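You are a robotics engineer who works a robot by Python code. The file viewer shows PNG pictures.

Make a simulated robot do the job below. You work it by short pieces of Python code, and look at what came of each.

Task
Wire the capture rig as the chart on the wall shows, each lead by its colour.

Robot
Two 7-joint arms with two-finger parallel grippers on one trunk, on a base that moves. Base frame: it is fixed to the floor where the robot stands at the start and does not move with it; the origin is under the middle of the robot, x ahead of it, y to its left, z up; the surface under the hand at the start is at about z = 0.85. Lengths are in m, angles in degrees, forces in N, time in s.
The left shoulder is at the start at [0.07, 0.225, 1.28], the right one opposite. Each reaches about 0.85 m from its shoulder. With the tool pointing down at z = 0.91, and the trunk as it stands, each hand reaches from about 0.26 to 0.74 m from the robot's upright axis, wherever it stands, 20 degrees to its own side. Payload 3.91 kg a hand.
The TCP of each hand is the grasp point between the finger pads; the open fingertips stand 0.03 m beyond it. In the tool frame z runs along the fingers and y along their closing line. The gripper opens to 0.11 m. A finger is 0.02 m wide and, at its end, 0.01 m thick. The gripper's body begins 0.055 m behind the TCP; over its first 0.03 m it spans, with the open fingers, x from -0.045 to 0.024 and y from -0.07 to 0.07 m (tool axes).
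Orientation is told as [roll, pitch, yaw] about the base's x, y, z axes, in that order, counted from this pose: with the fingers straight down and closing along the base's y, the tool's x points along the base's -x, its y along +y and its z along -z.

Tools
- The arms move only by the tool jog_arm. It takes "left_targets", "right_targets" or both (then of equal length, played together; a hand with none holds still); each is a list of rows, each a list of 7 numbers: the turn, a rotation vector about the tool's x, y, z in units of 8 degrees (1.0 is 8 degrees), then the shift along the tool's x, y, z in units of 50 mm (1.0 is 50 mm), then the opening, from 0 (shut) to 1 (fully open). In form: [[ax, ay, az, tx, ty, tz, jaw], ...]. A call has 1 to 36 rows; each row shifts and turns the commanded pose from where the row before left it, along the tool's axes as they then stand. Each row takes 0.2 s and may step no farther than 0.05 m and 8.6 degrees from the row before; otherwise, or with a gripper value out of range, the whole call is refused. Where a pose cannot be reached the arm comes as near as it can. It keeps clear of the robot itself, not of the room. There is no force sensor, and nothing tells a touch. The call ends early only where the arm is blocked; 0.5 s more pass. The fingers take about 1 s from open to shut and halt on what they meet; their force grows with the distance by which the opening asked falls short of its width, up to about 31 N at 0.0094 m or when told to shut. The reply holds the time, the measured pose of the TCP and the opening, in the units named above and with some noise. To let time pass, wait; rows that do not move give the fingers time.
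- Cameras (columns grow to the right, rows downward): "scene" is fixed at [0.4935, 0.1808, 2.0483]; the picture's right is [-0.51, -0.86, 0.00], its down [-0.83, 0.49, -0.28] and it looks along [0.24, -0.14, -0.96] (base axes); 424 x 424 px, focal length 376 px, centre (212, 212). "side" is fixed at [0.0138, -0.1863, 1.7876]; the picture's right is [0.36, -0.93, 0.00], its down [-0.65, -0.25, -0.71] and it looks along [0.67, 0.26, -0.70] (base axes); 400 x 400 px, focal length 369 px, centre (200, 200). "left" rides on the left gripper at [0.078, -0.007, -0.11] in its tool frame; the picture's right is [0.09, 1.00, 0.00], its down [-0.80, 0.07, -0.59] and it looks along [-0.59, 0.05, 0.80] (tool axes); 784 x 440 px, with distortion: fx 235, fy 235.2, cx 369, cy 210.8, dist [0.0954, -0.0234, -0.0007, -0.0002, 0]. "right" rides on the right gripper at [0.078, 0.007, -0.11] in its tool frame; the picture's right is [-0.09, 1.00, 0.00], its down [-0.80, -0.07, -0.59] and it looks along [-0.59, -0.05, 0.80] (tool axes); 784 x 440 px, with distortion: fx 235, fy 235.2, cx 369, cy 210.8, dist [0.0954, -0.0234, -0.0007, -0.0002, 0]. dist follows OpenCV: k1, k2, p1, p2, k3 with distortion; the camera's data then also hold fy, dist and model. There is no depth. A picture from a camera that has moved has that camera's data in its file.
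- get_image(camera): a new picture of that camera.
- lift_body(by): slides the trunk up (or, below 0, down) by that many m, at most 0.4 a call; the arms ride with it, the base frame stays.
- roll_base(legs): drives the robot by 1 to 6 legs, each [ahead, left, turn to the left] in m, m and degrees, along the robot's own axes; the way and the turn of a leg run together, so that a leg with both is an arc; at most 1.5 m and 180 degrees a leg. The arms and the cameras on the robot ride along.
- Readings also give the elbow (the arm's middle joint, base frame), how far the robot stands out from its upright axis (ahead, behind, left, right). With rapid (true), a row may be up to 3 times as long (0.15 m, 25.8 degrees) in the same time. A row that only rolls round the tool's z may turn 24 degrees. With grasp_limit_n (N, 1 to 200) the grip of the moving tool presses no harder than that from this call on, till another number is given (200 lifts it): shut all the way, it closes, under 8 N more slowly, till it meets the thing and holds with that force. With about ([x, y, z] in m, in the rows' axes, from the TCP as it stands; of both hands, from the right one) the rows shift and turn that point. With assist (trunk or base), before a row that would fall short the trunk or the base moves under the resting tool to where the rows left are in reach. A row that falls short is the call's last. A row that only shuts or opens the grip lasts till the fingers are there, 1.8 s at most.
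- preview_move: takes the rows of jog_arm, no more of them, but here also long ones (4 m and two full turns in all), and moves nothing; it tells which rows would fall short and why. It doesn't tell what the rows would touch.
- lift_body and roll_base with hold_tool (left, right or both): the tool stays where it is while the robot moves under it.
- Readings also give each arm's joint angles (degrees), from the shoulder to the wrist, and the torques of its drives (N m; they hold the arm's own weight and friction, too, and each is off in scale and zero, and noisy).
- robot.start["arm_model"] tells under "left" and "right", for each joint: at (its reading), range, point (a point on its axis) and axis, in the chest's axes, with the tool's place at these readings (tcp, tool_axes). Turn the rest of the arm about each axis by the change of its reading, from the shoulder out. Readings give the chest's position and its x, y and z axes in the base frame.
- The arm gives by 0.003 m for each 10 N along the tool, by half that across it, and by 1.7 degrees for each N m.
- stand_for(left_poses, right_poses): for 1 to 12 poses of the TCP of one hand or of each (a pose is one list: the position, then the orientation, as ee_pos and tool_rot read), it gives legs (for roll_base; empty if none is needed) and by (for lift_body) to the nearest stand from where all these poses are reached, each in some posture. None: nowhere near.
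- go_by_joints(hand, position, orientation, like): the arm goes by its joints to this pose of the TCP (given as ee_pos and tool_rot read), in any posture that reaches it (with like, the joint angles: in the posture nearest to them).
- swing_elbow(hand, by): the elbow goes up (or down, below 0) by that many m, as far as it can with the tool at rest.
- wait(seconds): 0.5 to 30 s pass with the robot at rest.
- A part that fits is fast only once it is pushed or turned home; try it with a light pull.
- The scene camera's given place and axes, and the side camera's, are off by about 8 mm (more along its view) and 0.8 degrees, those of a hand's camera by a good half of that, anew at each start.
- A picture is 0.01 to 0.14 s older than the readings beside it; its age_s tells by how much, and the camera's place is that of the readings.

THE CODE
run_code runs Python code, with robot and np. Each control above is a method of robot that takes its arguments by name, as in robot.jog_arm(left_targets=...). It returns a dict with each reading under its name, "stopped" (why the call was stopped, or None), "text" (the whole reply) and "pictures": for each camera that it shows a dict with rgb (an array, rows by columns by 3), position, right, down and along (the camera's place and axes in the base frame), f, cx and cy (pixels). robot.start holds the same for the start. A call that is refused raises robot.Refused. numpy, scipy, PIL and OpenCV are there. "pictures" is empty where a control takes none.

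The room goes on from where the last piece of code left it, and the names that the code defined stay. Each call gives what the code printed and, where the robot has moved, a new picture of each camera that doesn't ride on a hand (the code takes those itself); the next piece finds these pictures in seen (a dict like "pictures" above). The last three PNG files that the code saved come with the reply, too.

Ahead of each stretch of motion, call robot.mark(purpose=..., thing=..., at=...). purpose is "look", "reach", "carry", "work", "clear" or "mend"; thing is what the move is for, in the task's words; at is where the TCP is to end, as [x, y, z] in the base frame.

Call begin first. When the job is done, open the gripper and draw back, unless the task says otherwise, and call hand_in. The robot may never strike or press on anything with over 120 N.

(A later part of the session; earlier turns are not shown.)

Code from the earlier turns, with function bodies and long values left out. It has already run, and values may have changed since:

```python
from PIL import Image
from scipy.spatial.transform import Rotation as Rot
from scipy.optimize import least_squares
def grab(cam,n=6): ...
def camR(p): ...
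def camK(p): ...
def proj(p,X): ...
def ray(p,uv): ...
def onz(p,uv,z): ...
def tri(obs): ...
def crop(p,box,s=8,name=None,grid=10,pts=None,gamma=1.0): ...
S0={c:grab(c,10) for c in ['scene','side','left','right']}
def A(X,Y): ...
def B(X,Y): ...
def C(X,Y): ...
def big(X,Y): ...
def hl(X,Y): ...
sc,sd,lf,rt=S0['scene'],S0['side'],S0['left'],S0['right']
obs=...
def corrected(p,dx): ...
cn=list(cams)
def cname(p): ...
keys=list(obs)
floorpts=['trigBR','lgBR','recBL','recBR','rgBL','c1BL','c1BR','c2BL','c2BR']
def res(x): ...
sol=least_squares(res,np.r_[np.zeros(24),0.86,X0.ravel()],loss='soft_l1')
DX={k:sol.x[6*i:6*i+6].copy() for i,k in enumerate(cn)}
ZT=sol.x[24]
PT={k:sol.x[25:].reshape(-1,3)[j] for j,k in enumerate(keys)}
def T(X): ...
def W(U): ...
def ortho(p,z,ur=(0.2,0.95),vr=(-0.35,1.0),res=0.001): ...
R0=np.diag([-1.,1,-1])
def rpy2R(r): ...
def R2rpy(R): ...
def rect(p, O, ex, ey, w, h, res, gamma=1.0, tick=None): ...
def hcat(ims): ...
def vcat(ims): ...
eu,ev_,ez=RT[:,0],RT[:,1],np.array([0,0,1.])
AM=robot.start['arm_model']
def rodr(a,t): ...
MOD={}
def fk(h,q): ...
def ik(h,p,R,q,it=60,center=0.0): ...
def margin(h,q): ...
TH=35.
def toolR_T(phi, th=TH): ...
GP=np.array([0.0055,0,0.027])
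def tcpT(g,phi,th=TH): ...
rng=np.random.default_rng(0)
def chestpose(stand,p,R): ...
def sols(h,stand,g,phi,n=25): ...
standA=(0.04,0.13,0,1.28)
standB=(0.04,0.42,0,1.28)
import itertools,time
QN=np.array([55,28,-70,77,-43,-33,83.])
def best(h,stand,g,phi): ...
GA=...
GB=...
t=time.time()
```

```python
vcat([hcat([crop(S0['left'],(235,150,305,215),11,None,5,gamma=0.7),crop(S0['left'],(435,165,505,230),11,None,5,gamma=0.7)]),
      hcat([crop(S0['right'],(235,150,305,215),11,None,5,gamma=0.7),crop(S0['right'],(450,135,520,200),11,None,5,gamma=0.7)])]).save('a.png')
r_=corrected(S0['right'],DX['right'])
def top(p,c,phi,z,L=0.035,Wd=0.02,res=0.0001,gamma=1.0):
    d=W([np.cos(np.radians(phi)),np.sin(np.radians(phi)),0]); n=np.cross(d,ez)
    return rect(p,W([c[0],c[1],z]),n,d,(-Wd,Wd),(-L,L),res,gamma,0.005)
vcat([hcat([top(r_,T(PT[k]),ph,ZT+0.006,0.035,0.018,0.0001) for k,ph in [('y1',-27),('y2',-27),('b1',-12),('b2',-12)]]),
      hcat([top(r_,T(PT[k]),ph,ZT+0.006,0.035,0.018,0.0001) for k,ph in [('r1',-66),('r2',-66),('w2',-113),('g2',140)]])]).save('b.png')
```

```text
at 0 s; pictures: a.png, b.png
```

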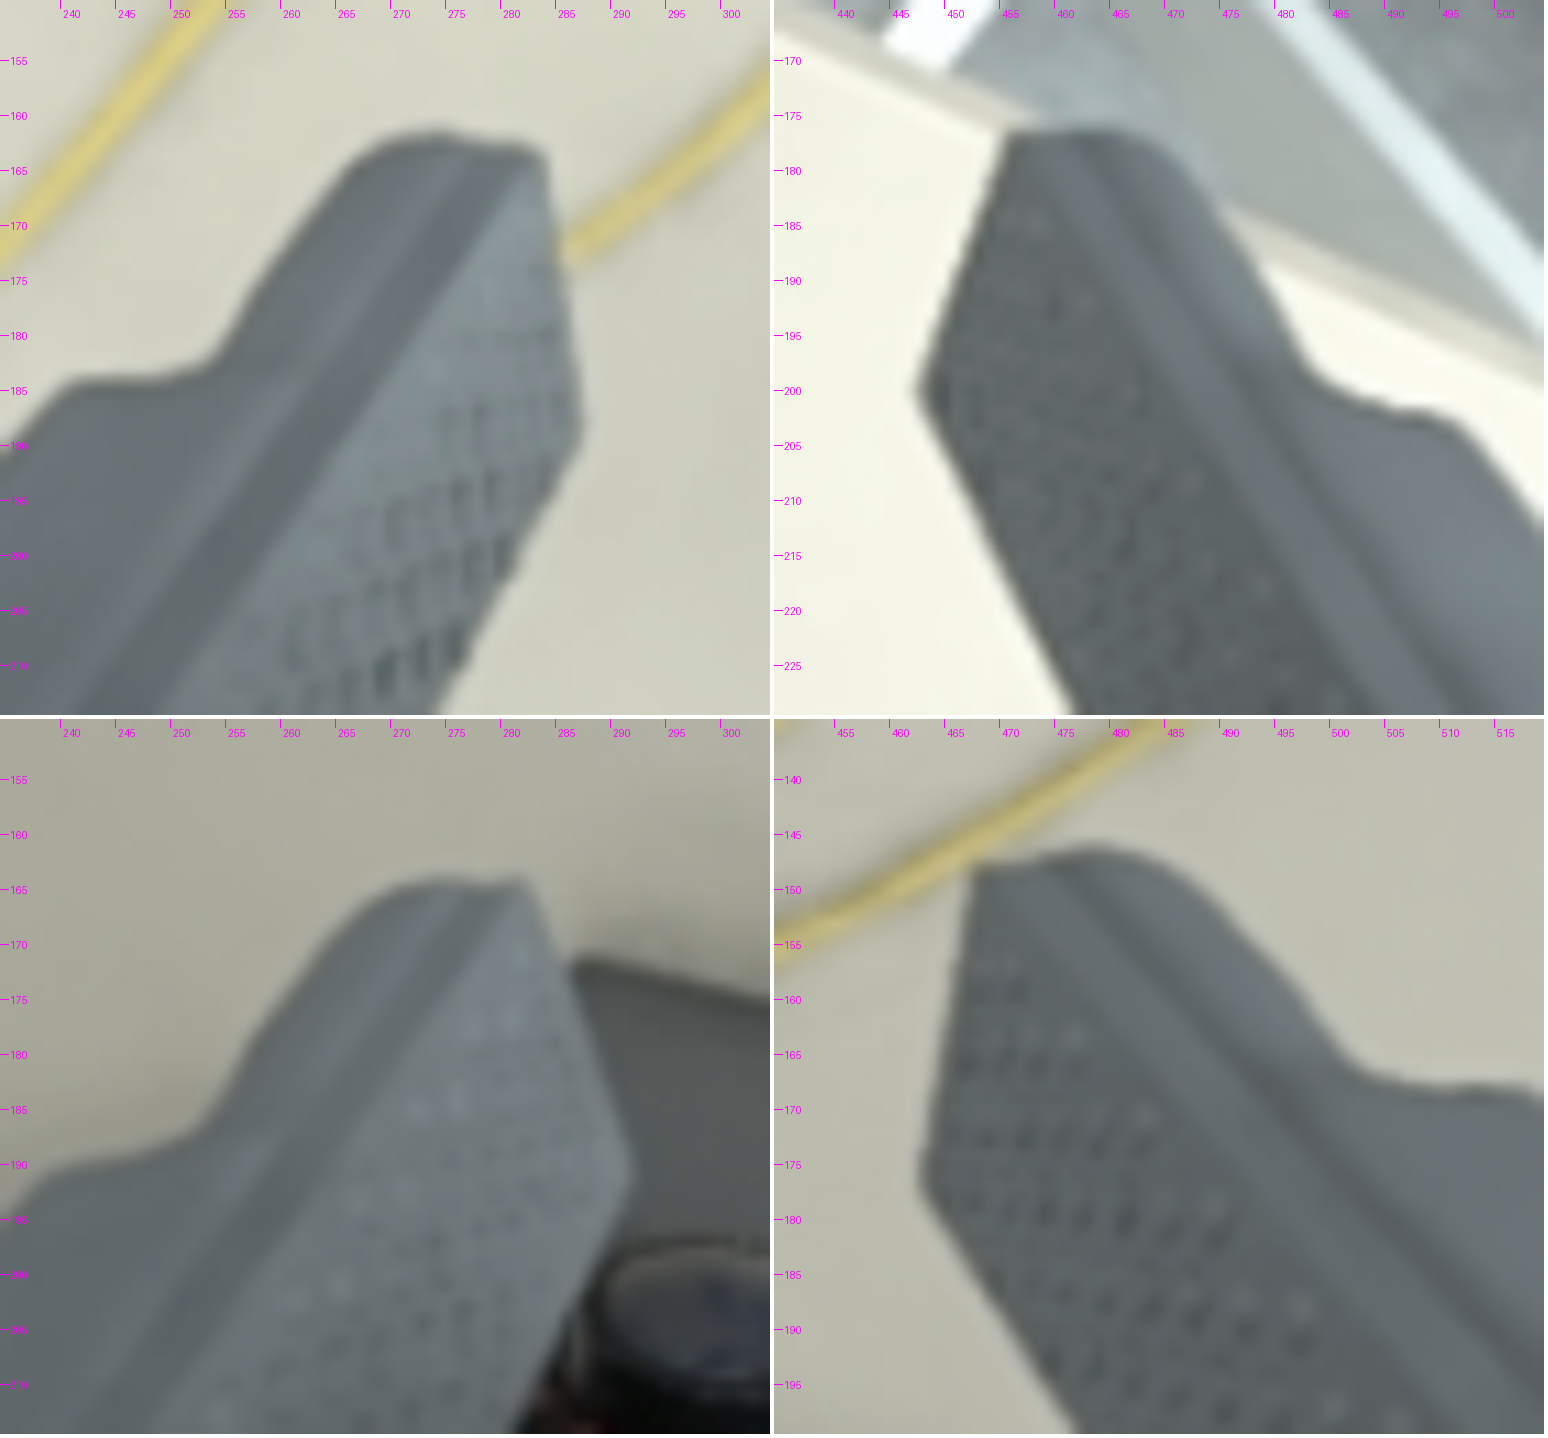

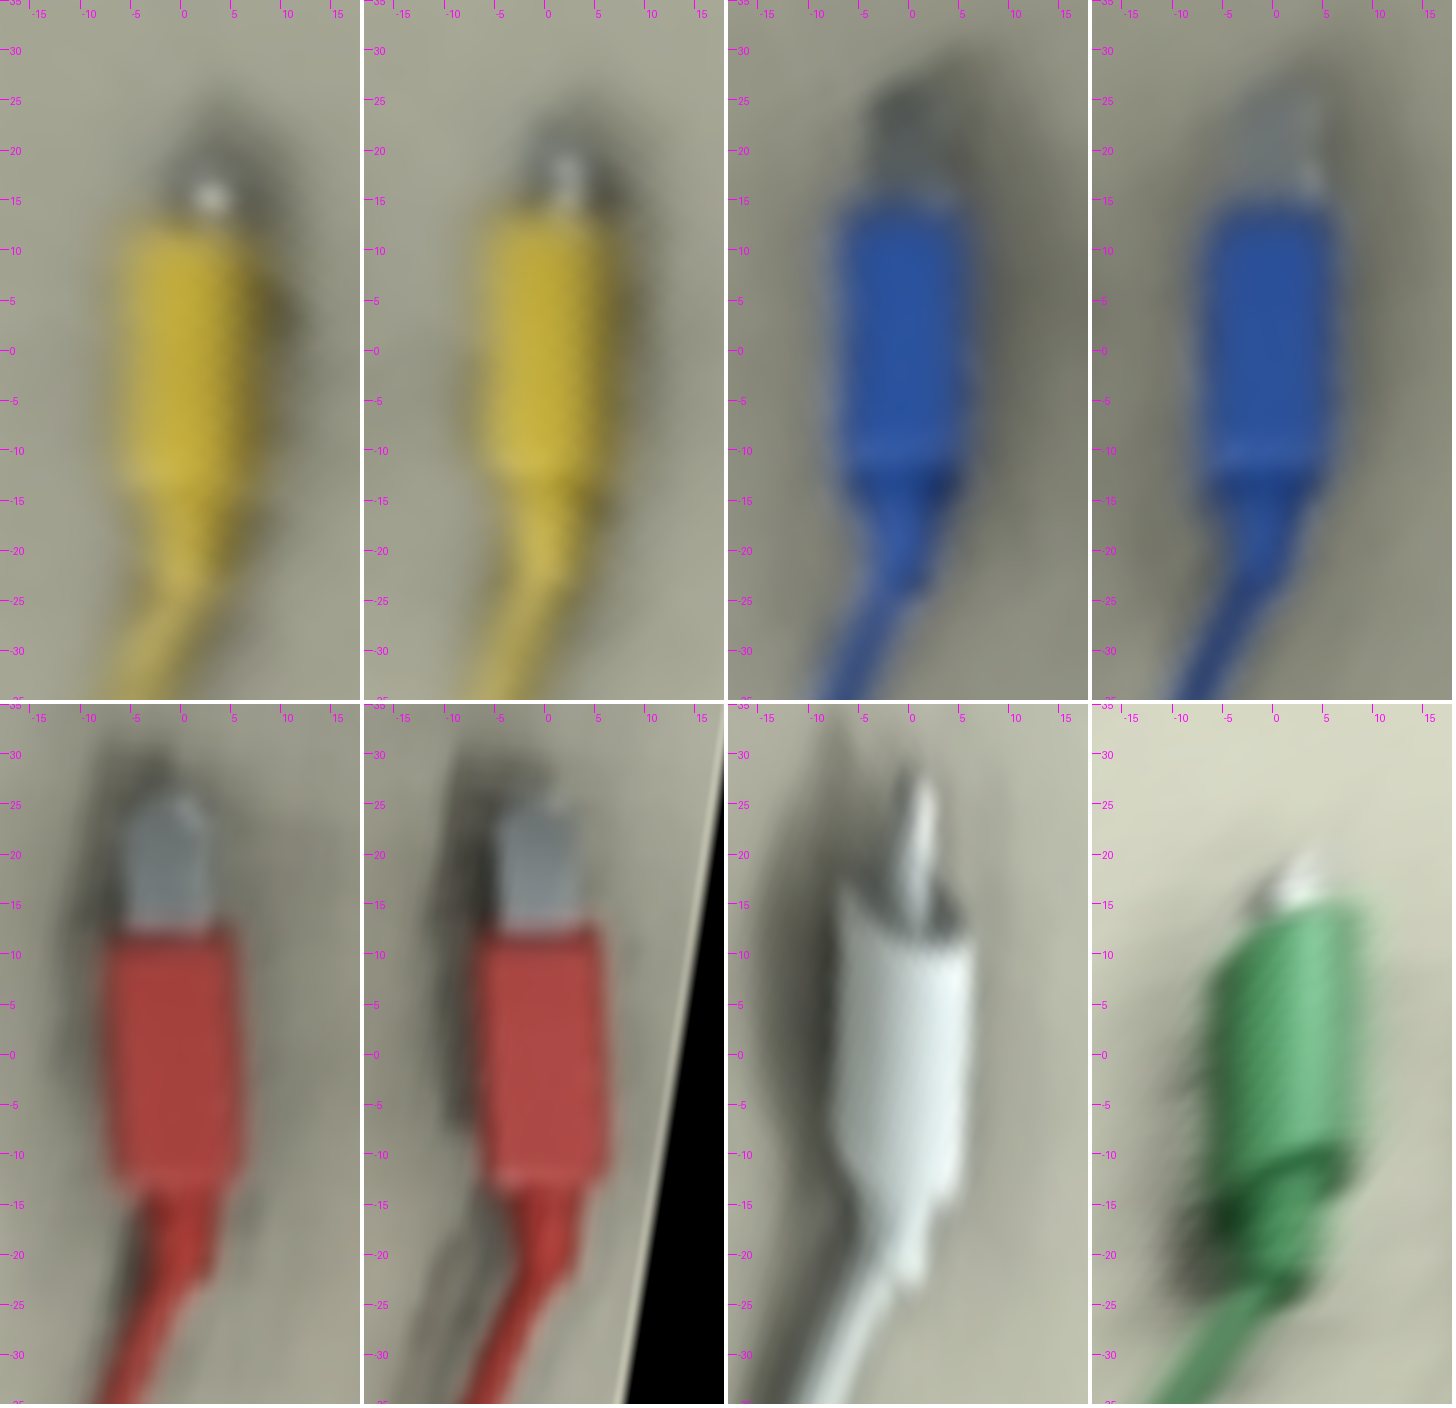

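```python
def orth(M): U_,_,V_=np.linalg.svd(M); return U_@V_
MNT={}
for h,s in [('left',1),('right',-1)]:
    r_=np.array([0.0883*s,0.9961,0]); a_=np.array([-0.5909,0.053*s,0.8050])
    MNT[h]=[np.array([0.078,-0.0069*s,-0.1094]),orth(np.array([r_,np.cross(a_,r_),a_]).T)]
def toolcam(h,dx=None):
    p=dict(S0[h]); p['position']=MNT[h][0]; p['right'],p['down'],p['along']=MNT[h][1].T
    return corrected(p,DX[h] if dx is None else dx)
def darkc(p,uv,r=6):
    g=p['f32'].mean(2); u,v=uv
    for it in range(4):
        x0,y0=int(round(u)),int(round(v)); sub=g[y0-r:y0+r+1,x0-r:x0+r+1]; Y,X=np.mgrid[y0-r:y0+r+1,x0-r:x0+r+1]
    return u,v
FING={'left':[((.01,-.055,.03),(283.8,162.6)),((-.01,-.055,.03),(287.7,189.2)),((.01,.055,.03),(455.4,176.3)),((-.01,.055,.03),(447.2,200.2))],
      'right':[((.01,-.055,.03),(282.2,163.6)),((-.01,-.055,.03),(292.3,191.0)),((.01,.055,.03),(467.4,147.7)),((-.01,.055,.03),(462.5,177.0))]}
SCR={'left':[hl(431,533),hl(588,539),hl(926,558),hl(1066,568)],'right':[hl(389,546),hl(549,535),hl(944,512),hl(1133,504)]}
def handres(dl,dr,sp):
    r=[]
    for h,d in [('left',dl),('right',dr)]:
        c=toolcam(h,d)
        r+=list(((proj(c,[f[0] for f in FING[h]])-np.array([f[1] for f in FING[h]]))/0.5).ravel())
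        X=[(sp[0],y,sp[1]) for y in (-sp[2],-sp[3],sp[3],sp[2])]
        r+=list(((proj(c,X)-np.array(SCR[h]))/0.7).ravel())
    r.append((sp[0]-0.024)/0.002)
    return r
obs['c1in']=[(sd,A(930,746)),(rt,C(459,826)),(sc,B(1152,348))]
def res2(x): return np.r_[res(x[4:]),handres(x[4+12:4+18],x[4+18:4+24],x[:4])]
sol2=least_squares(res2,np.r_[0.024,-0.062,0.048,0.026,sol.x],loss='soft_l1')
x=sol2.x[4:]; print(sol2.cost,sol2.x[:4],x[:24].reshape(4,6),x[24]); print(np.round(handres(x[12:18],x[18:24],sol2.x[:4]),1))
DX={k:x[6*i:6*i+6].copy() for i,k in enumerate(cn)}; ZT=x[24]; SP=sol2.x[:4]
PT={k:x[25:].reshape(-1,3)[j] for j,k in enumerate(keys)}
F=np.array([PT[k][:2] for k in floorpts]); c=F.mean(0); _,_,Vt=np.linalg.svd(F-c); ev=Vt[0]*np.sign(Vt[0][1])
PSI=np.degrees(np.arctan2(-ev[0],ev[1])); print('psi',PSI); RT=Rot.from_euler('z',PSI,degrees=True).as_matrix(); eu,ev_=RT[:,0],RT[:,1]
for k in keys: print(k,T(PT[k]))
# joint-straight paths from the start postures to the hover poses
standA=(0.10,0.13,4,1.28)
for h,g,phi in [('right',(0.62,0.135,0.94),-27),('left',(0.62,0.38,1.0),-15)]:
    for q1 in sols(h,standA,g,phi,12):
        pts=np.array([fk(h,MOD[h]['q0']+(q1-MOD[h]['q0'])*t)[0] for t in np.linspace(0,1,9)])
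        print(h,np.round(q1),int(margin(h,q1)),'max x',pts[:,0].max().round(2),'y',pts[:,1].min().round(2),pts[:,1].max().round(2),'min z',pts[:,2].min().round(2))
```

```text
42.60911916605398 [ 0.0231 -0.0626  0.0455  0.0249] [[ 0.0006 -0.002  -0.0065  0.0016 -0.0055 -0.004 ]
 [ 0.0053 -0.0012  0.0018 -0.0071  0.0095 -0.0032]
 [-0.0008 -0.0022  0.0007 -0.0079 -0.0006  0.0011]
 [-0.0019  0.0035  0.0105 -0.0101 -0.0074 -0.0008]] 0.8503021867628233
[ 0.1 -1.5  0.4  0.1  1.2 -1.5 -0.5  1.5  0.6 -0.2 -1.  -0.3 -0.6  0.2  0.   0.7  0.9 -0.3  0.2  0.7  0.5 -0.2 -0.6  2.4 -1.1  0.2  0.4 -0.5  0.2 -0.2 -0.3
  0.1 -0.5]
psi -21.112762124122245
trigBR [0.7818 0.7477 0.8504]
trigTR [0.7829 0.7482 0.9466]
trigTL [0.7815 0.8184 0.946 ]
lgBR [0.7813 0.6165 0.8505]
recBL [0.7814 0.5727 0.8503]
recBR [0.7824 0.3372 0.8504]
recTR [0.783  0.3372 0.9566]
recTRb [0.887  0.3376 0.9545]
recTLb [0.888  0.5737 0.9535]
rgBL [0.7817 0.2943 0.8501]
c1BL [0.7815 0.1543 0.8502]
c1BR [0.7821 0.0483 0.8502]
c2BL [ 0.7811 -0.0005  0.8505]
c2BR [ 0.7816 -0.107   0.8495]
c2TR [ 0.7857 -0.1058  1.0321]
c2in [ 0.7782 -0.0273  0.8896]
c1out [0.7775 0.0737 0.8899]
c1in [0.7802 0.1283 0.8857]
y1 [0.6793 0.1848 0.8561]
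y2 [0.659  0.1492 0.856 ]
r1 [0.5182 0.0613 0.8586]
r2 [0.4822 0.044  0.858 ]
b1 [ 0.6787 -0.0353  0.8558]
b2 [ 0.6708 -0.0748  0.8551]
w1 [0.4963 0.3828 0.8559]
w2 [0.4614 0.4013 0.8549]
g1 [0.4834 0.578  0.8586]
g2 [0.4566 0.5506 0.8583]
right [  27.   -0.  -36.   93.  -58. -109.  121.] 5 max x 0.57 y -0.19 0.1 min z -0.31
right [ 107.   -8. -128.   90.  -71.  -11. -142.] 12 max x 0.55 y -0.19 -0.03 min z -0.31
right [  44.   14.  -75.   96.   43. -107.   56.] 8 max x 0.64 y -0.19 0.1 min z -0.31
right [  37.   14.  -64.   98.   15. -104.   74.] 10 max x 0.61 y -0.19 0.1 min z -0.31
left [-49. 130.  30. 118. -29. -12. 129.] 17 max x 0.53 y 0.22 0.27 min z -0.25
left [ 110.   63. -121.  117.  -44.  -17.  119.] 26 max x 0.53 y 0.22 0.4 min z -0.25
left [ 37.  53. -31. 113. -76. -34. 102.] 8 max x 0.53 y 0.22 0.39 min z -0.25
left [  14.    0.   -7.  115.   64. -100.  -72.] 15 max x 0.6 y 0.22 0.47 min z -0.25
at 0 s; pictures: none, as the robot has not moved
```

```python
SEEDS=[QN,np.array([85,24,-116,79,-30,-16,115.]),np.array([20,15,-40,95,0,-85,70.])]
def best(h,stand,g,phi,th=35.):
    p,R=chestpose(stand,*tcpT(g,phi,th)); b=(-1,None)
    for s in SEEDS:
        q,e=ik(h,p,R,s,40,0.15)
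        if e<1.5e-3 and margin(h,q)>b[0]: b=(margin(h,q),q)
    return b
GA=[('y2','right',(0.653,0.152,0.856),-27),('c1in','right',(0.76,0.128,0.89),0),('y1','left',(0.673,0.188,0.856),-27),('sync','left',(0.76,0.427,0.89),0),
   ('b1','left',(0.672,-0.035,0.856),-12),('b2','right',(0.664,-0.074,0.856),-12),('rg','right',(0.76,0.246,0.89),0),('r1','left',(0.515,0.066,0.856),-66),('r2','right',(0.48,0.05,0.856),-66)]
print([g[0] for g in GA]); t=time.time()
for u,(v,a),z in itertools.product([0.10,0.15],[(0.13,0),(0.17,-5),(0.2,-10),(0.24,-15),(0.28,-20),(0.26,-10)],[1.2,1.28]):
    print((u,v,a,z),[int(best(h,(u,v,a,z),g,phi)[0]) for _,h,g,phi in GA])
print(time.time()-t)
```

```text
['y2', 'c1in', 'y1', 'sync', 'b1', 'b2', 'rg', 'r1', 'r2']
(0.1, 0.13, 0, 1.2) [15, 23, 40, 36, 15, 32, 12, 29, -1]
(0.1, 0.13, 0, 1.28) [26, 32, 42, 43, 15, 43, 11, 39, -1]
(0.1, 0.17, -5, 1.2) [18, 23, 37, 34, 14, 34, 11, 30, -1]
(0.1, 0.17, -5, 1.28) [27, 31, 42, 43, 14, 45, 11, 39, -1]
(0.1, 0.2, -10, 1.2) [20, 26, 35, 32, 15, 33, 9, 30, -1]
(0.1, 0.2, -10, 1.28) [26, 28, 42, 43, 15, 42, 8, 39, 1]
(0.1, 0.24, -15, 1.2) [23, 26, 32, 30, 14, 33, 8, 32, -1]
(0.1, 0.24, -15, 1.28) [26, 26, 44, 43, 13, 45, 7, 41, 4]
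(0.1, 0.28, -20, 1.2) [24, 24, 30, 30, 13, 36, 7, 34, -1]
(0.1, 0.28, -20, 1.28) [26, 23, 43, 40, 11, 44, 5, 41, 8]
(0.1, 0.26, -10, 1.2) [22, 28, 31, 31, 2, 34, 19, 39, -1]
(0.1, 0.26, -10, 1.28) [34, 36, 44, 40, -1, 44, 19, 40, 5]
(0.15, 0.13, 0, 1.2) [10, 26, 34, 35, 16, 25, 14, 23, -1]
(0.15, 0.13, 0, 1.28) [21, 34, 42, 42, 19, 36, 17, 31, -1]
(0.15, 0.17, -5, 1.2) [13, 24, 33, 33, 15, 28, 15, 23, -1]
(0.15, 0.17, -5, 1.28) [23, 35, 41, 42, 17, 39, 17, 32, -1]
(0.15, 0.2, -10, 1.2) [15, 22, 31, 31, 16, 33, 14, 23, -1]
(0.15, 0.2, -10, 1.28) [26, 34, 39, 42, 17, 42, 16, 33, -1]
(0.15, 0.24, -15, 1.2) [18, 25, 29, 27, 15, 32, 14, 25, -1]
(0.15, 0.24, -15, 1.28) [30, 33, 40, 38, 16, 44, 15, 34, 2]
(0.15, 0.28, -20, 1.2) [22, 28, 30, 26, 14, 35, 14, 28, -1]
(0.15, 0.28, -20, 1.28) [32, 31, 40, 35, 14, 43, 15, 37, 6]
(0.15, 0.26, -10, 1.2) [18, 25, 29, 28, 5, 34, 19, 32, -1]
(0.15, 0.26, -10, 1.28) [29, 36, 42, 40, 4, 43, 25, 41, 3]
7.399326324462891
at 0 s; pictures: none, as the robot has not moved
```

```python
LOG=[]; CUR=dict(robot.start); SHOTS=[]
def upd(r):
    for k,v in r.items():
        if k not in('pictures','text'): CUR[k]=v
    LOG.append({k:v for k,v in r.items() if k!='pictures'})
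    if r.get('stopped'): print('STOPPED:',r['stopped'])
    return r
def leg_to(u,v,a):
    x,y,hd=CUR['robot x, y, heading']; tgt=W([u,v,0]); d=Rot.from_euler('z',-hd,degrees=True).apply([tgt[0]-x,tgt[1]-y,0])[:2]
    t=np.radians(PSI+a-hd)
    V=np.eye(2) if abs(t)<1e-4 else np.array([[np.sin(t),-(1-np.cos(t))],[1-np.cos(t),np.sin(t)]])/t
    l=np.linalg.solve(V,d); return [float(l[0]),float(l[1]),float(np.degrees(t))]
def shot(c,n=8):
    p=grab(c,n); p['cam']=c
    if c in('left','right'):
        p['ee']=np.array(CUR[c+'_ee_pos']); p['rot']=np.array(CUR[c+'_tool_rot']); p['w']=CUR[c+'_grip_width']; p['q']=np.array(CUR[c+'_joint angles'])
    p['t']=CUR['clock']; p['id']=len(SHOTS); SHOTS.append(p); return p
for c in cn:
    p=S0[c]; p['cam']=c; p['t']=0; p['id']=len(SHOTS); SHOTS.append(p)
    if c in('left','right'): p['ee']=np.array(CUR[c+'_ee_pos']); p['rot']=np.array(CUR[c+'_tool_rot']); p['w']=0.11
leg=leg_to(0.13,0.20,-9); print(leg)
robot.mark(purpose='reach',thing='yellow lead',at=[float(a) for a in W([0.575,0.407,1.194])])
r=upd(robot.roll_base(legs=[leg])); print(r['text'])
x,y,hd=CUR['robot x, y, heading']; print(T([x,y,0]),hd-PSI)
pl,pr=shot('left'),shot('right')
for p in [S0['left'],S0['right'],pl,pr]:
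    Rt=rpy2R(p['rot']); print(p['cam'],(p['position']-p['ee'])@Rt, np.degrees(Rot.from_matrix((Rt@MNT[p['cam']][1]).T@camR(p)).as_rotvec()))
Image.fromarray(np.vstack([pl['rgb'],pr['rgb']])).resize((1568,1760),Image.LANCZOS).save('hands.png')
```

```text
[0.15397529773315347, 0.1866862825952633, -30.412762124122242]
clock: 2.5
left_ee_pos: [0.6894, 0.157, 1.195]
left_tool_rot: [0.0, 0.2, -31.4]
left_grip_width: 0.11
left_joint angles: [-15.6, 135.4, 32.3, 118.5, -73.5, 41.7, 144.4]
left_joint torques: [7.13, 4.1, 6.82, -2.87, -0.05, 0.12, 0.13]
left_elbow: [0.5465, 0.4226, 1.4883]
right_ee_pos: [0.5613, -0.3094, 1.1954]
right_tool_rot: [-0.1, 0.1, -31.3]
right_grip_width: 0.11
right_joint angles: [132.2, 25.8, -123.9, 81.9, -83.8, 38.4, 136.7]
right_joint torques: [13.12, -0.02, 5.38, -4.74, -0.19, -0.05, 0.06]
right_elbow: [0.2618, -0.3059, 1.4572]
trunk travel left (down, up): [-0.775, 0.165]
robot x, y, heading: [0.1948, 0.1368, -31.6]
stands out: [0.595, 0.265, 0.509, 0.421]
chest position: [0.203, 0.1314, 1.2798]
chest axes: [[0.8532, -0.5216, -0.0043], [0.5216, 0.8532, -0.0007], [0.004, -0.0017, 1.0]]
[0.1324 0.1978 0.    ] -10.487237875877756
left [ 0.0783 -0.0065 -0.1088] [0.022  0.0769 0.0988]
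right [ 0.0776  0.0077 -0.1096] [ 0.0687 -0.0377 -0.0092]
left [ 0.0772 -0.0092 -0.1085] [-0.1569 -0.042   0.0215]
right [ 0.0784  0.0045 -0.111 ] [-0.0539 -0.0305  0.0525]
at 3 s; pictures: scene, side, hands.png
```

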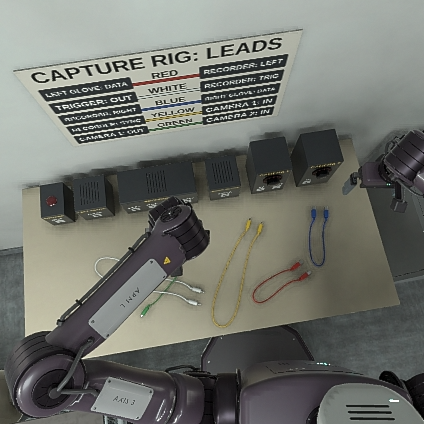

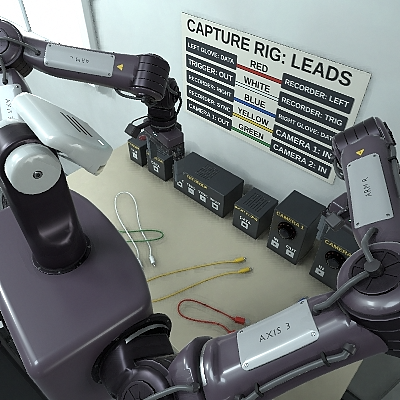

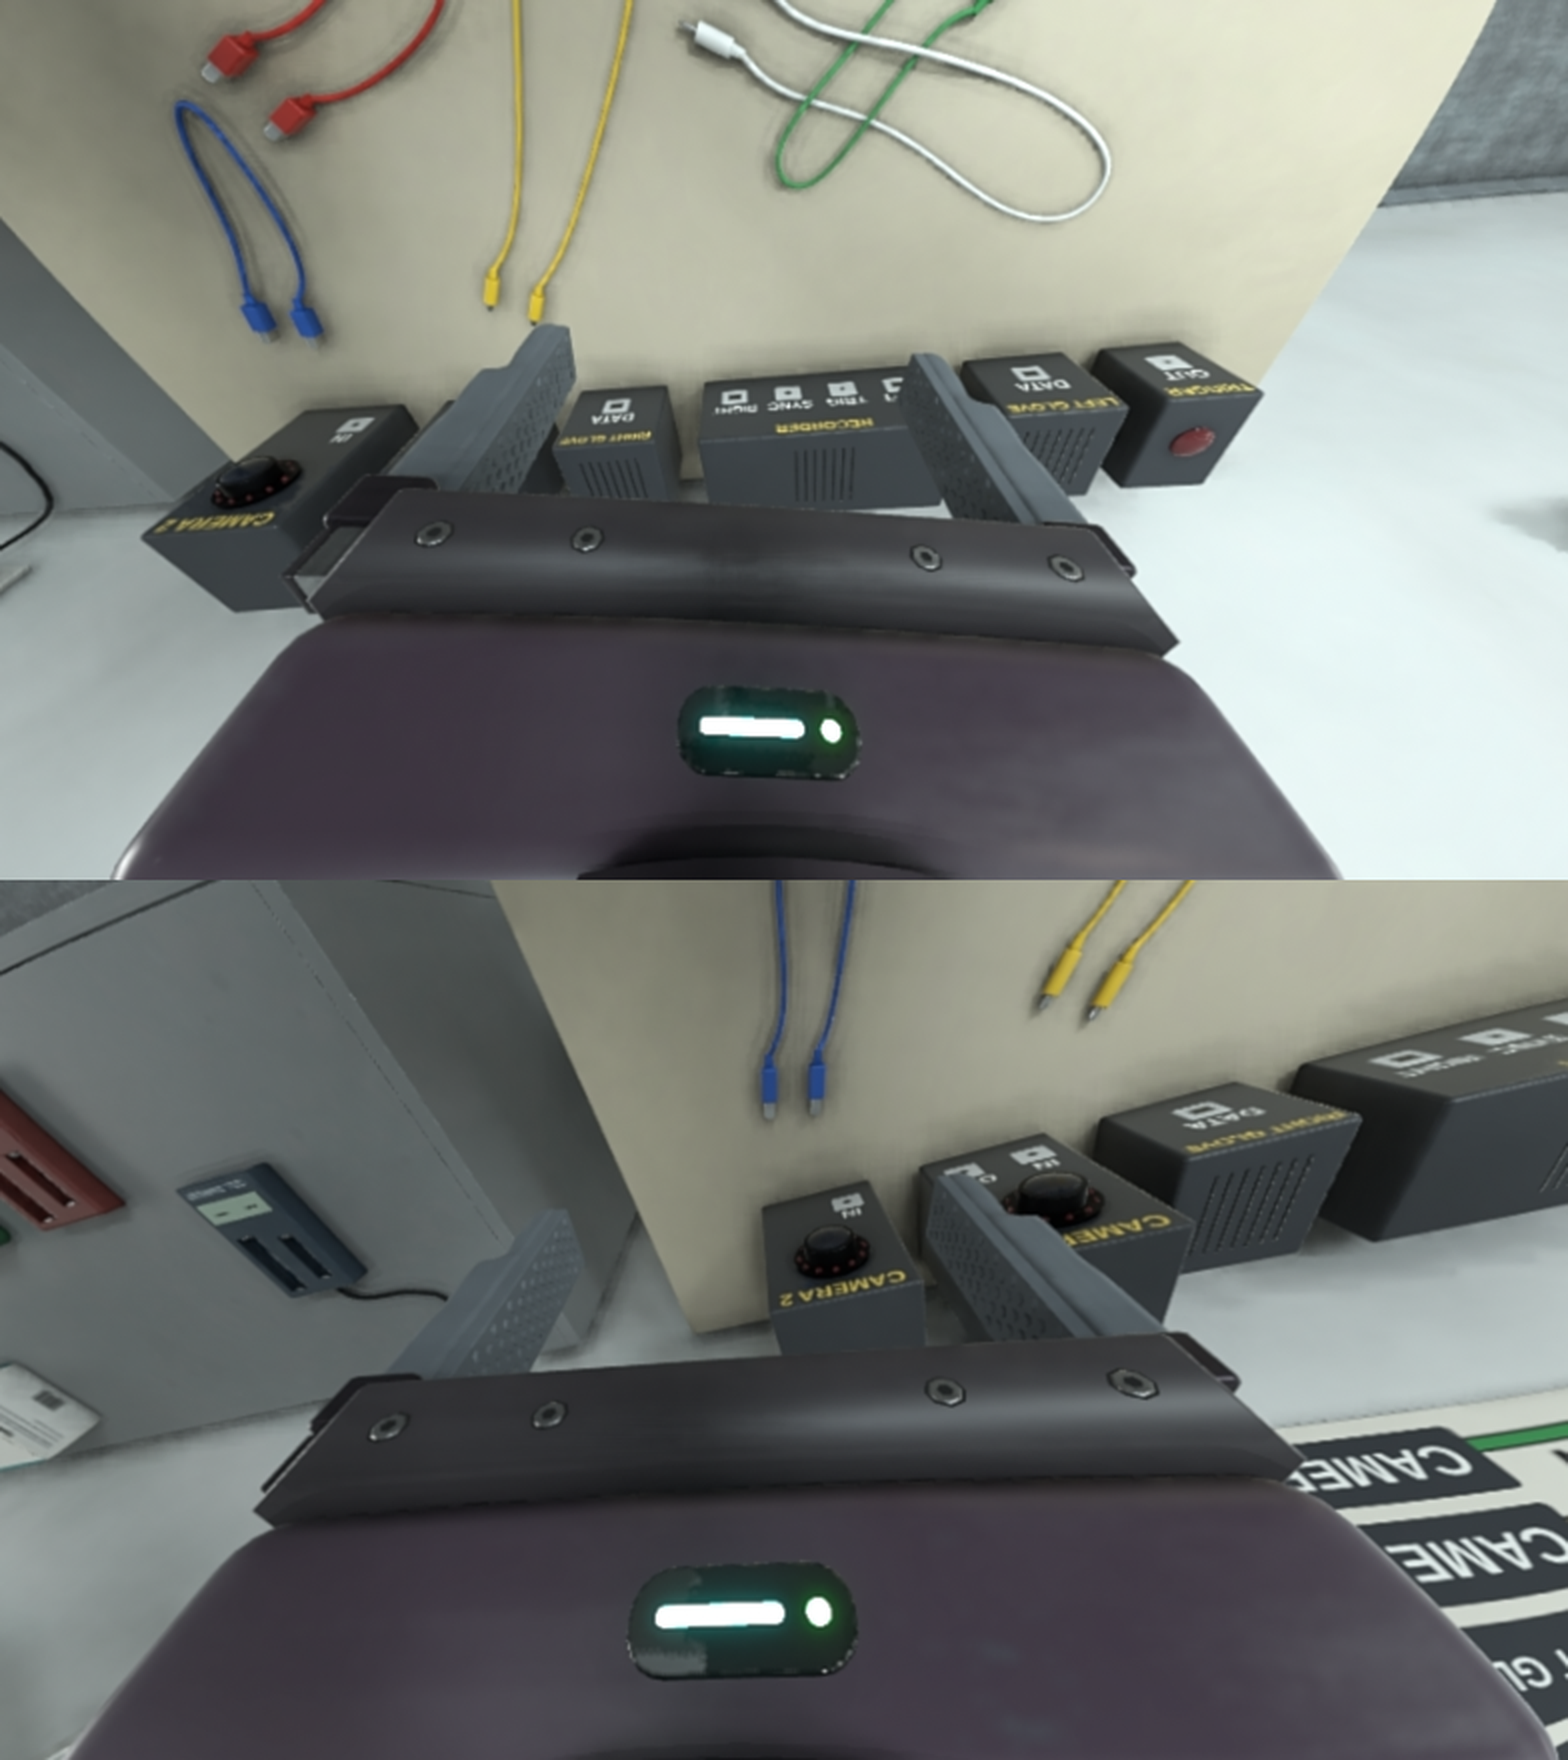

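```python
from scipy.spatial.transform import Slerp
from scipy.interpolate import CubicSpline, PchipInterpolator
def toolpose(p):   # tool pose that belongs to a hand picture
    R=camR(p)@MNT[p['cam']][1].T; return p['position']-R@MNT[p['cam']][0],R
def meas(h):
    p=robot.get_image(camera=h)['pictures'][h]; p['cam']=h; return toolpose(p)
def GW(g,phi,th=TH):   # world TCP pose for a grasp point g (table frame) and plug heading phi
    p,R=tcpT(g,phi,th); return W(p),RT@R
def gpos(p,R):
    g=T(p+R@GP); Rt=RT.T@R; y=Rt[:,1]; z=Rt[:,2]
    return g,np.degrees(np.arctan2(-y[0],y[1])),np.degrees(np.arccos(-z[2])),np.degrees(np.arcsin(y[2]))
CMD={h:meas(h) for h in('left','right')}; JAW={'left':1.0,'right':1.0}
def rows_of(start,poses,jaws):
    p,R=start; rows=[]
    for (p1,R1),j in zip(poses,jaws):
        rows.append([*map(float,np.degrees(Rot.from_matrix(R.T@R1).as_rotvec())/8),*map(float,R.T@(p1-p)/0.05),float(j)]); p,R=p1,R1
    return rows
def path(start,vias,n=None,step=0.035,ang=7.0,ease=True):
    P=np.array([start[0]]+[v[0] for v in vias]); Rs=Rot.from_matrix(np.array([start[1]]+[v[1] for v in vias]))
    seg=np.maximum(np.linalg.norm(np.diff(P,axis=0),axis=1)/step,np.degrees((Rs[:-1].inv()*Rs[1:]).magnitude())/ang)+1e-6
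    s=np.r_[0,np.cumsum(seg)]; f=PchipInterpolator(s,T(P)) if len(s)>2 else (lambda t:np.array([np.interp(t,s,T(P)[:,k]) for k in range(3)]).T); sl=Slerp(s,Rs)
    m=n or max(2,int(np.ceil(s[-1]))+(2 if ease else 0))
    while True:
        if ease:
            w=np.minimum(1,np.minimum(np.arange(1,m+1),np.arange(m,0,-1))/2.5)
        else: w=np.ones(m)
        t=np.clip(np.cumsum(w)/w.sum()*s[-1],0,s[-1]); out=list(zip(W(f(t)),sl(t).as_matrix()))
        r=np.array(rows_of(start,out,[0]*m))
        if np.linalg.norm(r[:,3:6],axis=1).max()<0.98 and np.linalg.norm(r[:,:3],axis=1).max()<1.06: return out
        m+=1
def preview(h,vias,show=True):
    rows=rows_of(CMD[h],vias,[JAW[h]]*len(vias))
    r=robot.preview_move(**{h+'_targets':rows})
    if show: print(h,r['text'])
    return r
y1=np.array([0.673,0.188,0.856]); y2=np.array([0.653,0.152,0.856])
r=preview('left',[GW(y1+[-0.03,0.015,0.05],-27),GW(y1,-27),GW((0.72,0.427,0.91),0),GW((0.76,0.427,0.89),0),GW((0.68,0.42,0.96),0),GW((0.672,-0.035,0.90),-12),GW((0.672,-0.035,0.856),-12),GW((0.76,0.37,0.89),0),GW((0.515,0.066,0.856),-66)])
print(r.keys())
r=preview('right',[GW((0.62,-0.03,0.95),0),GW(y2+[-0.03,0.015,0.05],-27),GW(y2,-27),GW((0.76,0.128,0.89),0),GW((0.664,-0.074,0.856),-12),GW((0.76,0.246,0.89),0),GW((0.48,0.05,0.856),-66)])
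```

```text
left left hand would fall short: row 1, 2, 3, 6, 7, 8, 9 (row 1: joint 1, 2 at its end (1 is at the shoulder); short by 0.031 m and 4.0 degrees; another posture of the arm reaches the last pose; with assist the robot looks for a place from which the rows are in reach)
dict_keys(['stopped', 'text', 'left hand would fall short', 'pictures'])
right right hand would fall short: row 2, 3, 7 (row 2: joint 5, 7 at its end (1 is at the shoulder); short by 0.097 m and 13.0 degrees; another posture of the arm reaches the last pose; with assist the robot looks for a place from which the rows are in reach)
at 3 s; pictures: scene, side
```

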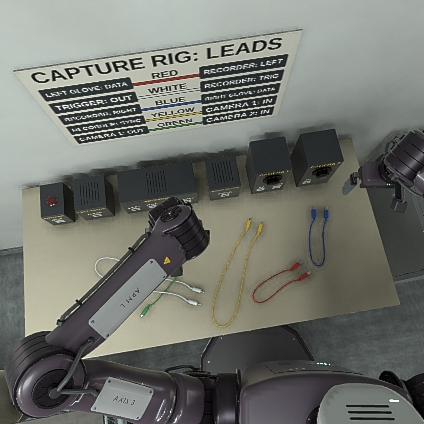

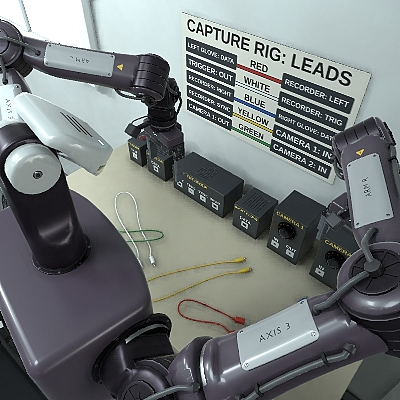

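```python
def tochest(p,R):
    C_=orth(np.array(CUR['chest axes']).T); return C_.T@(p-np.array(CUR['chest position'])),C_.T@R
C_=np.array(CUR['chest axes']); print(C_, 'check',[ (fk(h,np.array(CUR[h+'_joint angles']))[0]) for h in('left','right')])
def chestR():
    M=np.array(CUR['chest axes']); hd=np.radians(CUR['robot x, y, heading'][2])
    return orth(M.T) if abs(M[0,1]-np.sin(hd))<0.03 and abs(M[1,0]+np.sin(hd))<0.03 else orth(M)
def tochest(p,R): C_=chestR(); return C_.T@(p-np.array(CUR['chest position'])),C_.T@R
print([tochest(*CMD[h])[0] for h in('left','right')])
def family(h,pose,n=60):
    p,R=tochest(*pose); lim=MOD[h]['lim']; out=[]
    for i in range(n):
        q,e=ik(h,p,R,rng.uniform(lim[:,0],lim[:,1]) if i%2 else SEEDS[i%3]+rng.normal(0,25,7),60,0.02)
        if e<1e-3 and margin(h,q)>8 and not any(np.abs(q-o).max()<14 for o in out): out.append(q)
    return out
def follow(h,q,start,vias):
    ms=[];qs=[]
    for v in vias:
        m=99
        for ps in path(start,[v],ease=False):
            q,e=ik(h,*tochest(*ps),q,25); m=min(m,margin(h,q) if e<2e-3 else -1)
        ms.append(int(m)); qs.append(q); start=v
    return ms,qs
HL=GW(y1+[-0.03,0.015,0.05],-27); HR=GW((0.60,0.0,0.95),-5)
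VL=[GW(y1,-27),GW((0.76,0.427,0.89),0),GW((0.68,0.42,0.96),0),GW((0.672,-0.035,0.856),-12),GW((0.76,0.37,0.89),0),GW((0.515,0.066,0.856),-66)]
VR=[GW(y2,-27),GW((0.76,0.128,0.89),0),GW((0.664,-0.074,0.856),-12),GW((0.76,0.246,0.89),0),GW((0.48,0.05,0.856),-66)]
for h,H,V in [('left',HL,VL),('right',HR,VR)]:
    q0=np.array(CUR[h+'_joint angles'])
    for q in sorted(family(h,H),key=lambda q:q[0]):
        ms,qs=follow(h,q,H,V)
        pts=T(np.array([chestR()@fk(h,q0+(q-q0)*t)[0]+CUR['chest position'] for t in np.linspace(0,1,11)]))
        print(h,np.round(q),int(margin(h,q)),ms,'umax %.2f v %.2f %.2f zmin %.2f'%(pts[:,0].max(),pts[:,1].min(),pts[:,1].max(),pts[:,2].min()))
```

```text
[[ 0.8532 -0.5216 -0.0043]
 [ 0.5216  0.8532 -0.0007]
 [ 0.004  -0.0017  1.    ]] check [array([ 0.3976,  0.2742, -0.082 ]), array([ 0.5321, -0.1907, -0.0798])]
[array([ 0.4031,  0.2732, -0.0835]), array([ 0.5356, -0.1916, -0.0806])]
left [ -8.  -2. -18. 118.  16. -75. -17.] 21 [16, 15, 17, 12, 17, 16] umax 0.74 v 0.21 0.41 zmin 0.93
left [ -3.   9. -14. 117. -30. -74.  32.] 27 [32, 35, 15, 18, 24, 30] umax 0.70 v 0.21 0.44 zmin 0.93
left [  2.  16. -16. 116. -47. -72.  54.] 28 [33, 36, 5, 5, 24, 29] umax 0.68 v 0.21 0.46 zmin 0.92
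left [ 10.  25. -23. 114. -57. -67.  74.] 27 [34, 32, 2, 1, 23, 29] umax 0.67 v 0.21 0.48 zmin 0.92
left [ 22.  36. -38. 114. -60. -60.  92.] 24 [34, 33, 12, 5, 23, 29] umax 0.66 v 0.21 0.50 zmin 0.93
left [ 45.  46. -64. 115. -55. -51. 110.] 28 [34, 38, 22, 8, 22, 28] umax 0.66 v 0.21 0.51 zmin 0.93
left [ 57.  48. -79. 115. -52. -47. 116.] 28 [34, 38, 21, 11, 21, 28] umax 0.66 v 0.21 0.51 zmin 0.93
left [ 72.  47. -96. 115. -48. -43. 124.] 28 [34, 38, 21, 12, 19, 25] umax 0.66 v 0.21 0.51 zmin 0.93
left [  97.   39. -125.  116.  -38.  -36.  138.] 22 [20, 19, 19, 5, 6, 6] umax 0.65 v 0.20 0.50 zmin 0.93
right [  0.  13. -19. 123. -21. -85.  40.] 20 [25, 26, 30, 12, -1] umax 0.66 v -0.09 0.27 zmin 0.98
right [  1.  16. -28. 123.  11. -85.  16.] 20 [25, 21, 25, 9, -1] umax 0.68 v -0.09 0.28 zmin 0.98
right [  3.   9. -13. 121. -52. -85.  64.] 23 [27, 30, 35, 13, -1] umax 0.64 v -0.09 0.25 zmin 0.98
right [  6.   6. -10. 119. -70. -86.  78.] 13 [16, 29, 34, 13, -1] umax 0.64 v -0.09 0.23 zmin 0.98
right [ 11.  16. -44. 119.  71. -86. -30.] 13 [9, 9, 11, 2, -1] umax 0.72 v -0.09 0.29 zmin 0.98
right [ 64.  43. -76. 118. -75. -50. 147.] 8 [0, 2, 7, 0, -1] umax 0.63 v -0.09 0.00 zmin 0.98
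right [  85.   42. -100.  120.  -66.  -43.  154.] 17 [0, 2, 7, 0, -1] umax 0.63 v -0.09 0.00 zmin 0.98
right [ 100.   37. -118.  120.  -57.  -37.  161.] 10 [0, 2, 7, 0, -1] umax 0.64 v -0.09 0.00 zmin 0.98
at 3 s; pictures: none, as the robot has not moved
```

```python
def mark(purpose,thing,pose): robot.mark(purpose=purpose,thing=thing,at=[float(a) for a in pose[0]])
def state(h):
    p,R=meas(h); g,phi,th,roll=gpos(p,R); gc=gpos(*CMD[h]); gr=gpos(np.array(CUR[h+'_ee_pos']),rpy2R(CUR[h+'_tool_rot']))
    print(h,'cam g',np.round(g*1000,1),'phi %.2f th %.2f roll %.2f'%(phi,th,roll),'| cmd-cam',np.round((gc[0]-g)*1000,1),'| read-cam',np.round((gr[0]-g)*1000,1),'w',CUR[h+'_grip_width'],'q',np.round(CUR[h+'_joint angles']))
    return g
def byjoints(h,pose,like):
    r=upd(robot.go_by_joints(hand=h,position=[float(a) for a in pose[0]],orientation=[float(a) for a in R2rpy(pose[1])],like=[float(a) for a in like])); CMD[h]=pose; return r
HL=GW(y1+[-0.027,0.014,0.065],-27)
q,e=ik('left',*tochest(*HL),[57,48,-79,115,-52,-47,116]); print(q,e)
q0=np.array(CUR['left_joint angles'])
for t in np.linspace(0,1,9):
    p,R,_,Pj=fk('left',q0+(q-q0)*t); w=lambda X:np.round(T(chestR()@X+CUR['chest position']),2)
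    print(w(p+R[:,2]*0.03),w(p+R@[0.078,0,-0.11]),w(Pj[5]),w(Pj[4]),w(Pj[3]))
mark('reach','yellow lead',GW(y1,-27))
r=byjoints('left',HL,q); print(r['text']); state('left')
pl=shot('left'); Image.fromarray(pl['rgb'][::-1,::-1]).resize((1568,880),Image.LANCZOS).save('hands.png')
```

```text
[ 58.502   47.1945 -76.783  115.5853 -56.5892 -46.3624 119.5447] 2.6757157651523753e-06
[0.58 0.39 1.17] [0.5  0.41 1.31] [0.58 0.39 1.39] [0.54 0.37 1.44] [0.36 0.59 1.49]
[0.62 0.46 1.15] [0.52 0.47 1.28] [0.58 0.47 1.37] [0.54 0.45 1.43] [0.33 0.64 1.45]
[0.63 0.5  1.11] [0.52 0.51 1.23] [0.58 0.52 1.32] [0.55 0.51 1.39] [0.31 0.67 1.4 ]
[0.65 0.51 1.06] [0.53 0.52 1.17] [0.58 0.54 1.27] [0.55 0.54 1.34] [0.31 0.69 1.34]
[0.66 0.48 1.01] [0.54 0.5  1.11] [0.58 0.52 1.21] [0.56 0.54 1.28] [0.32 0.7  1.29]
[0.67 0.43 0.97] [0.54 0.45 1.06] [0.58 0.48 1.16] [0.57 0.51 1.23] [0.34 0.69 1.23]
[0.67 0.35 0.94] [0.54 0.39 1.03] [0.58 0.41 1.13] [0.57 0.45 1.19] [0.38 0.66 1.2 ]
[0.66 0.27 0.92] [0.54 0.32 1.  ] [0.57 0.33 1.11] [0.57 0.38 1.17] [0.42 0.62 1.17]
[0.65 0.2  0.92] [0.52 0.26 0.99] [0.54 0.26 1.1 ] [0.55 0.3  1.16] [0.47 0.57 1.17]
clock: 6.9
left_ee_pos: [0.6664, -0.0369, 0.9465]
left_tool_rot: [-0.1, -35.1, -48.0]
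left_grip_width: 0.11
left_joint angles: [56.4, 47.4, -74.4, 116.5, -57.6, -47.3, 119.3]
left_joint torques: [9.79, 1.83, 9.27, 2.44, 0.56, -0.13, 0.03]
left_elbow: [0.6388, 0.3712, 1.1626]
right_ee_pos: [0.5607, -0.3102, 1.1956]
right_tool_rot: [0.0, 0.1, -31.3]
right_grip_width: 0.11
right_joint angles: [132.2, 25.9, -123.9, 82.0, -83.7, 38.3, 136.8]
right_joint torques: [12.79, -0.42, 5.19, -5.02, -0.05, 0.03, -0.01]
right_elbow: [0.2618, -0.3059, 1.4572]
trunk travel left (down, up): [-0.775, 0.165]
robot x, y, heading: [0.1948, 0.1369, -31.6]
stands out: [0.594, 0.265, 0.504, 0.422]
chest position: [0.2026, 0.13, 1.2802]
chest axes: [[0.8531, -0.5217, -0.0042], [0.5217, 0.8531, -0.0002], [0.0037, -0.002, 1.0]]
left cam g [644.3 199.9 921.8] phi -26.91 th 35.00 roll -0.13 | cmd-cam [ 1.7  2.1 -0.8] | read-cam [ 0.5  0.7 -0.6] w 0.11 q [ 56.  47. -74. 116. -58. -47. 119.]
at 7 s; pictures: scene, side, hands.png
```

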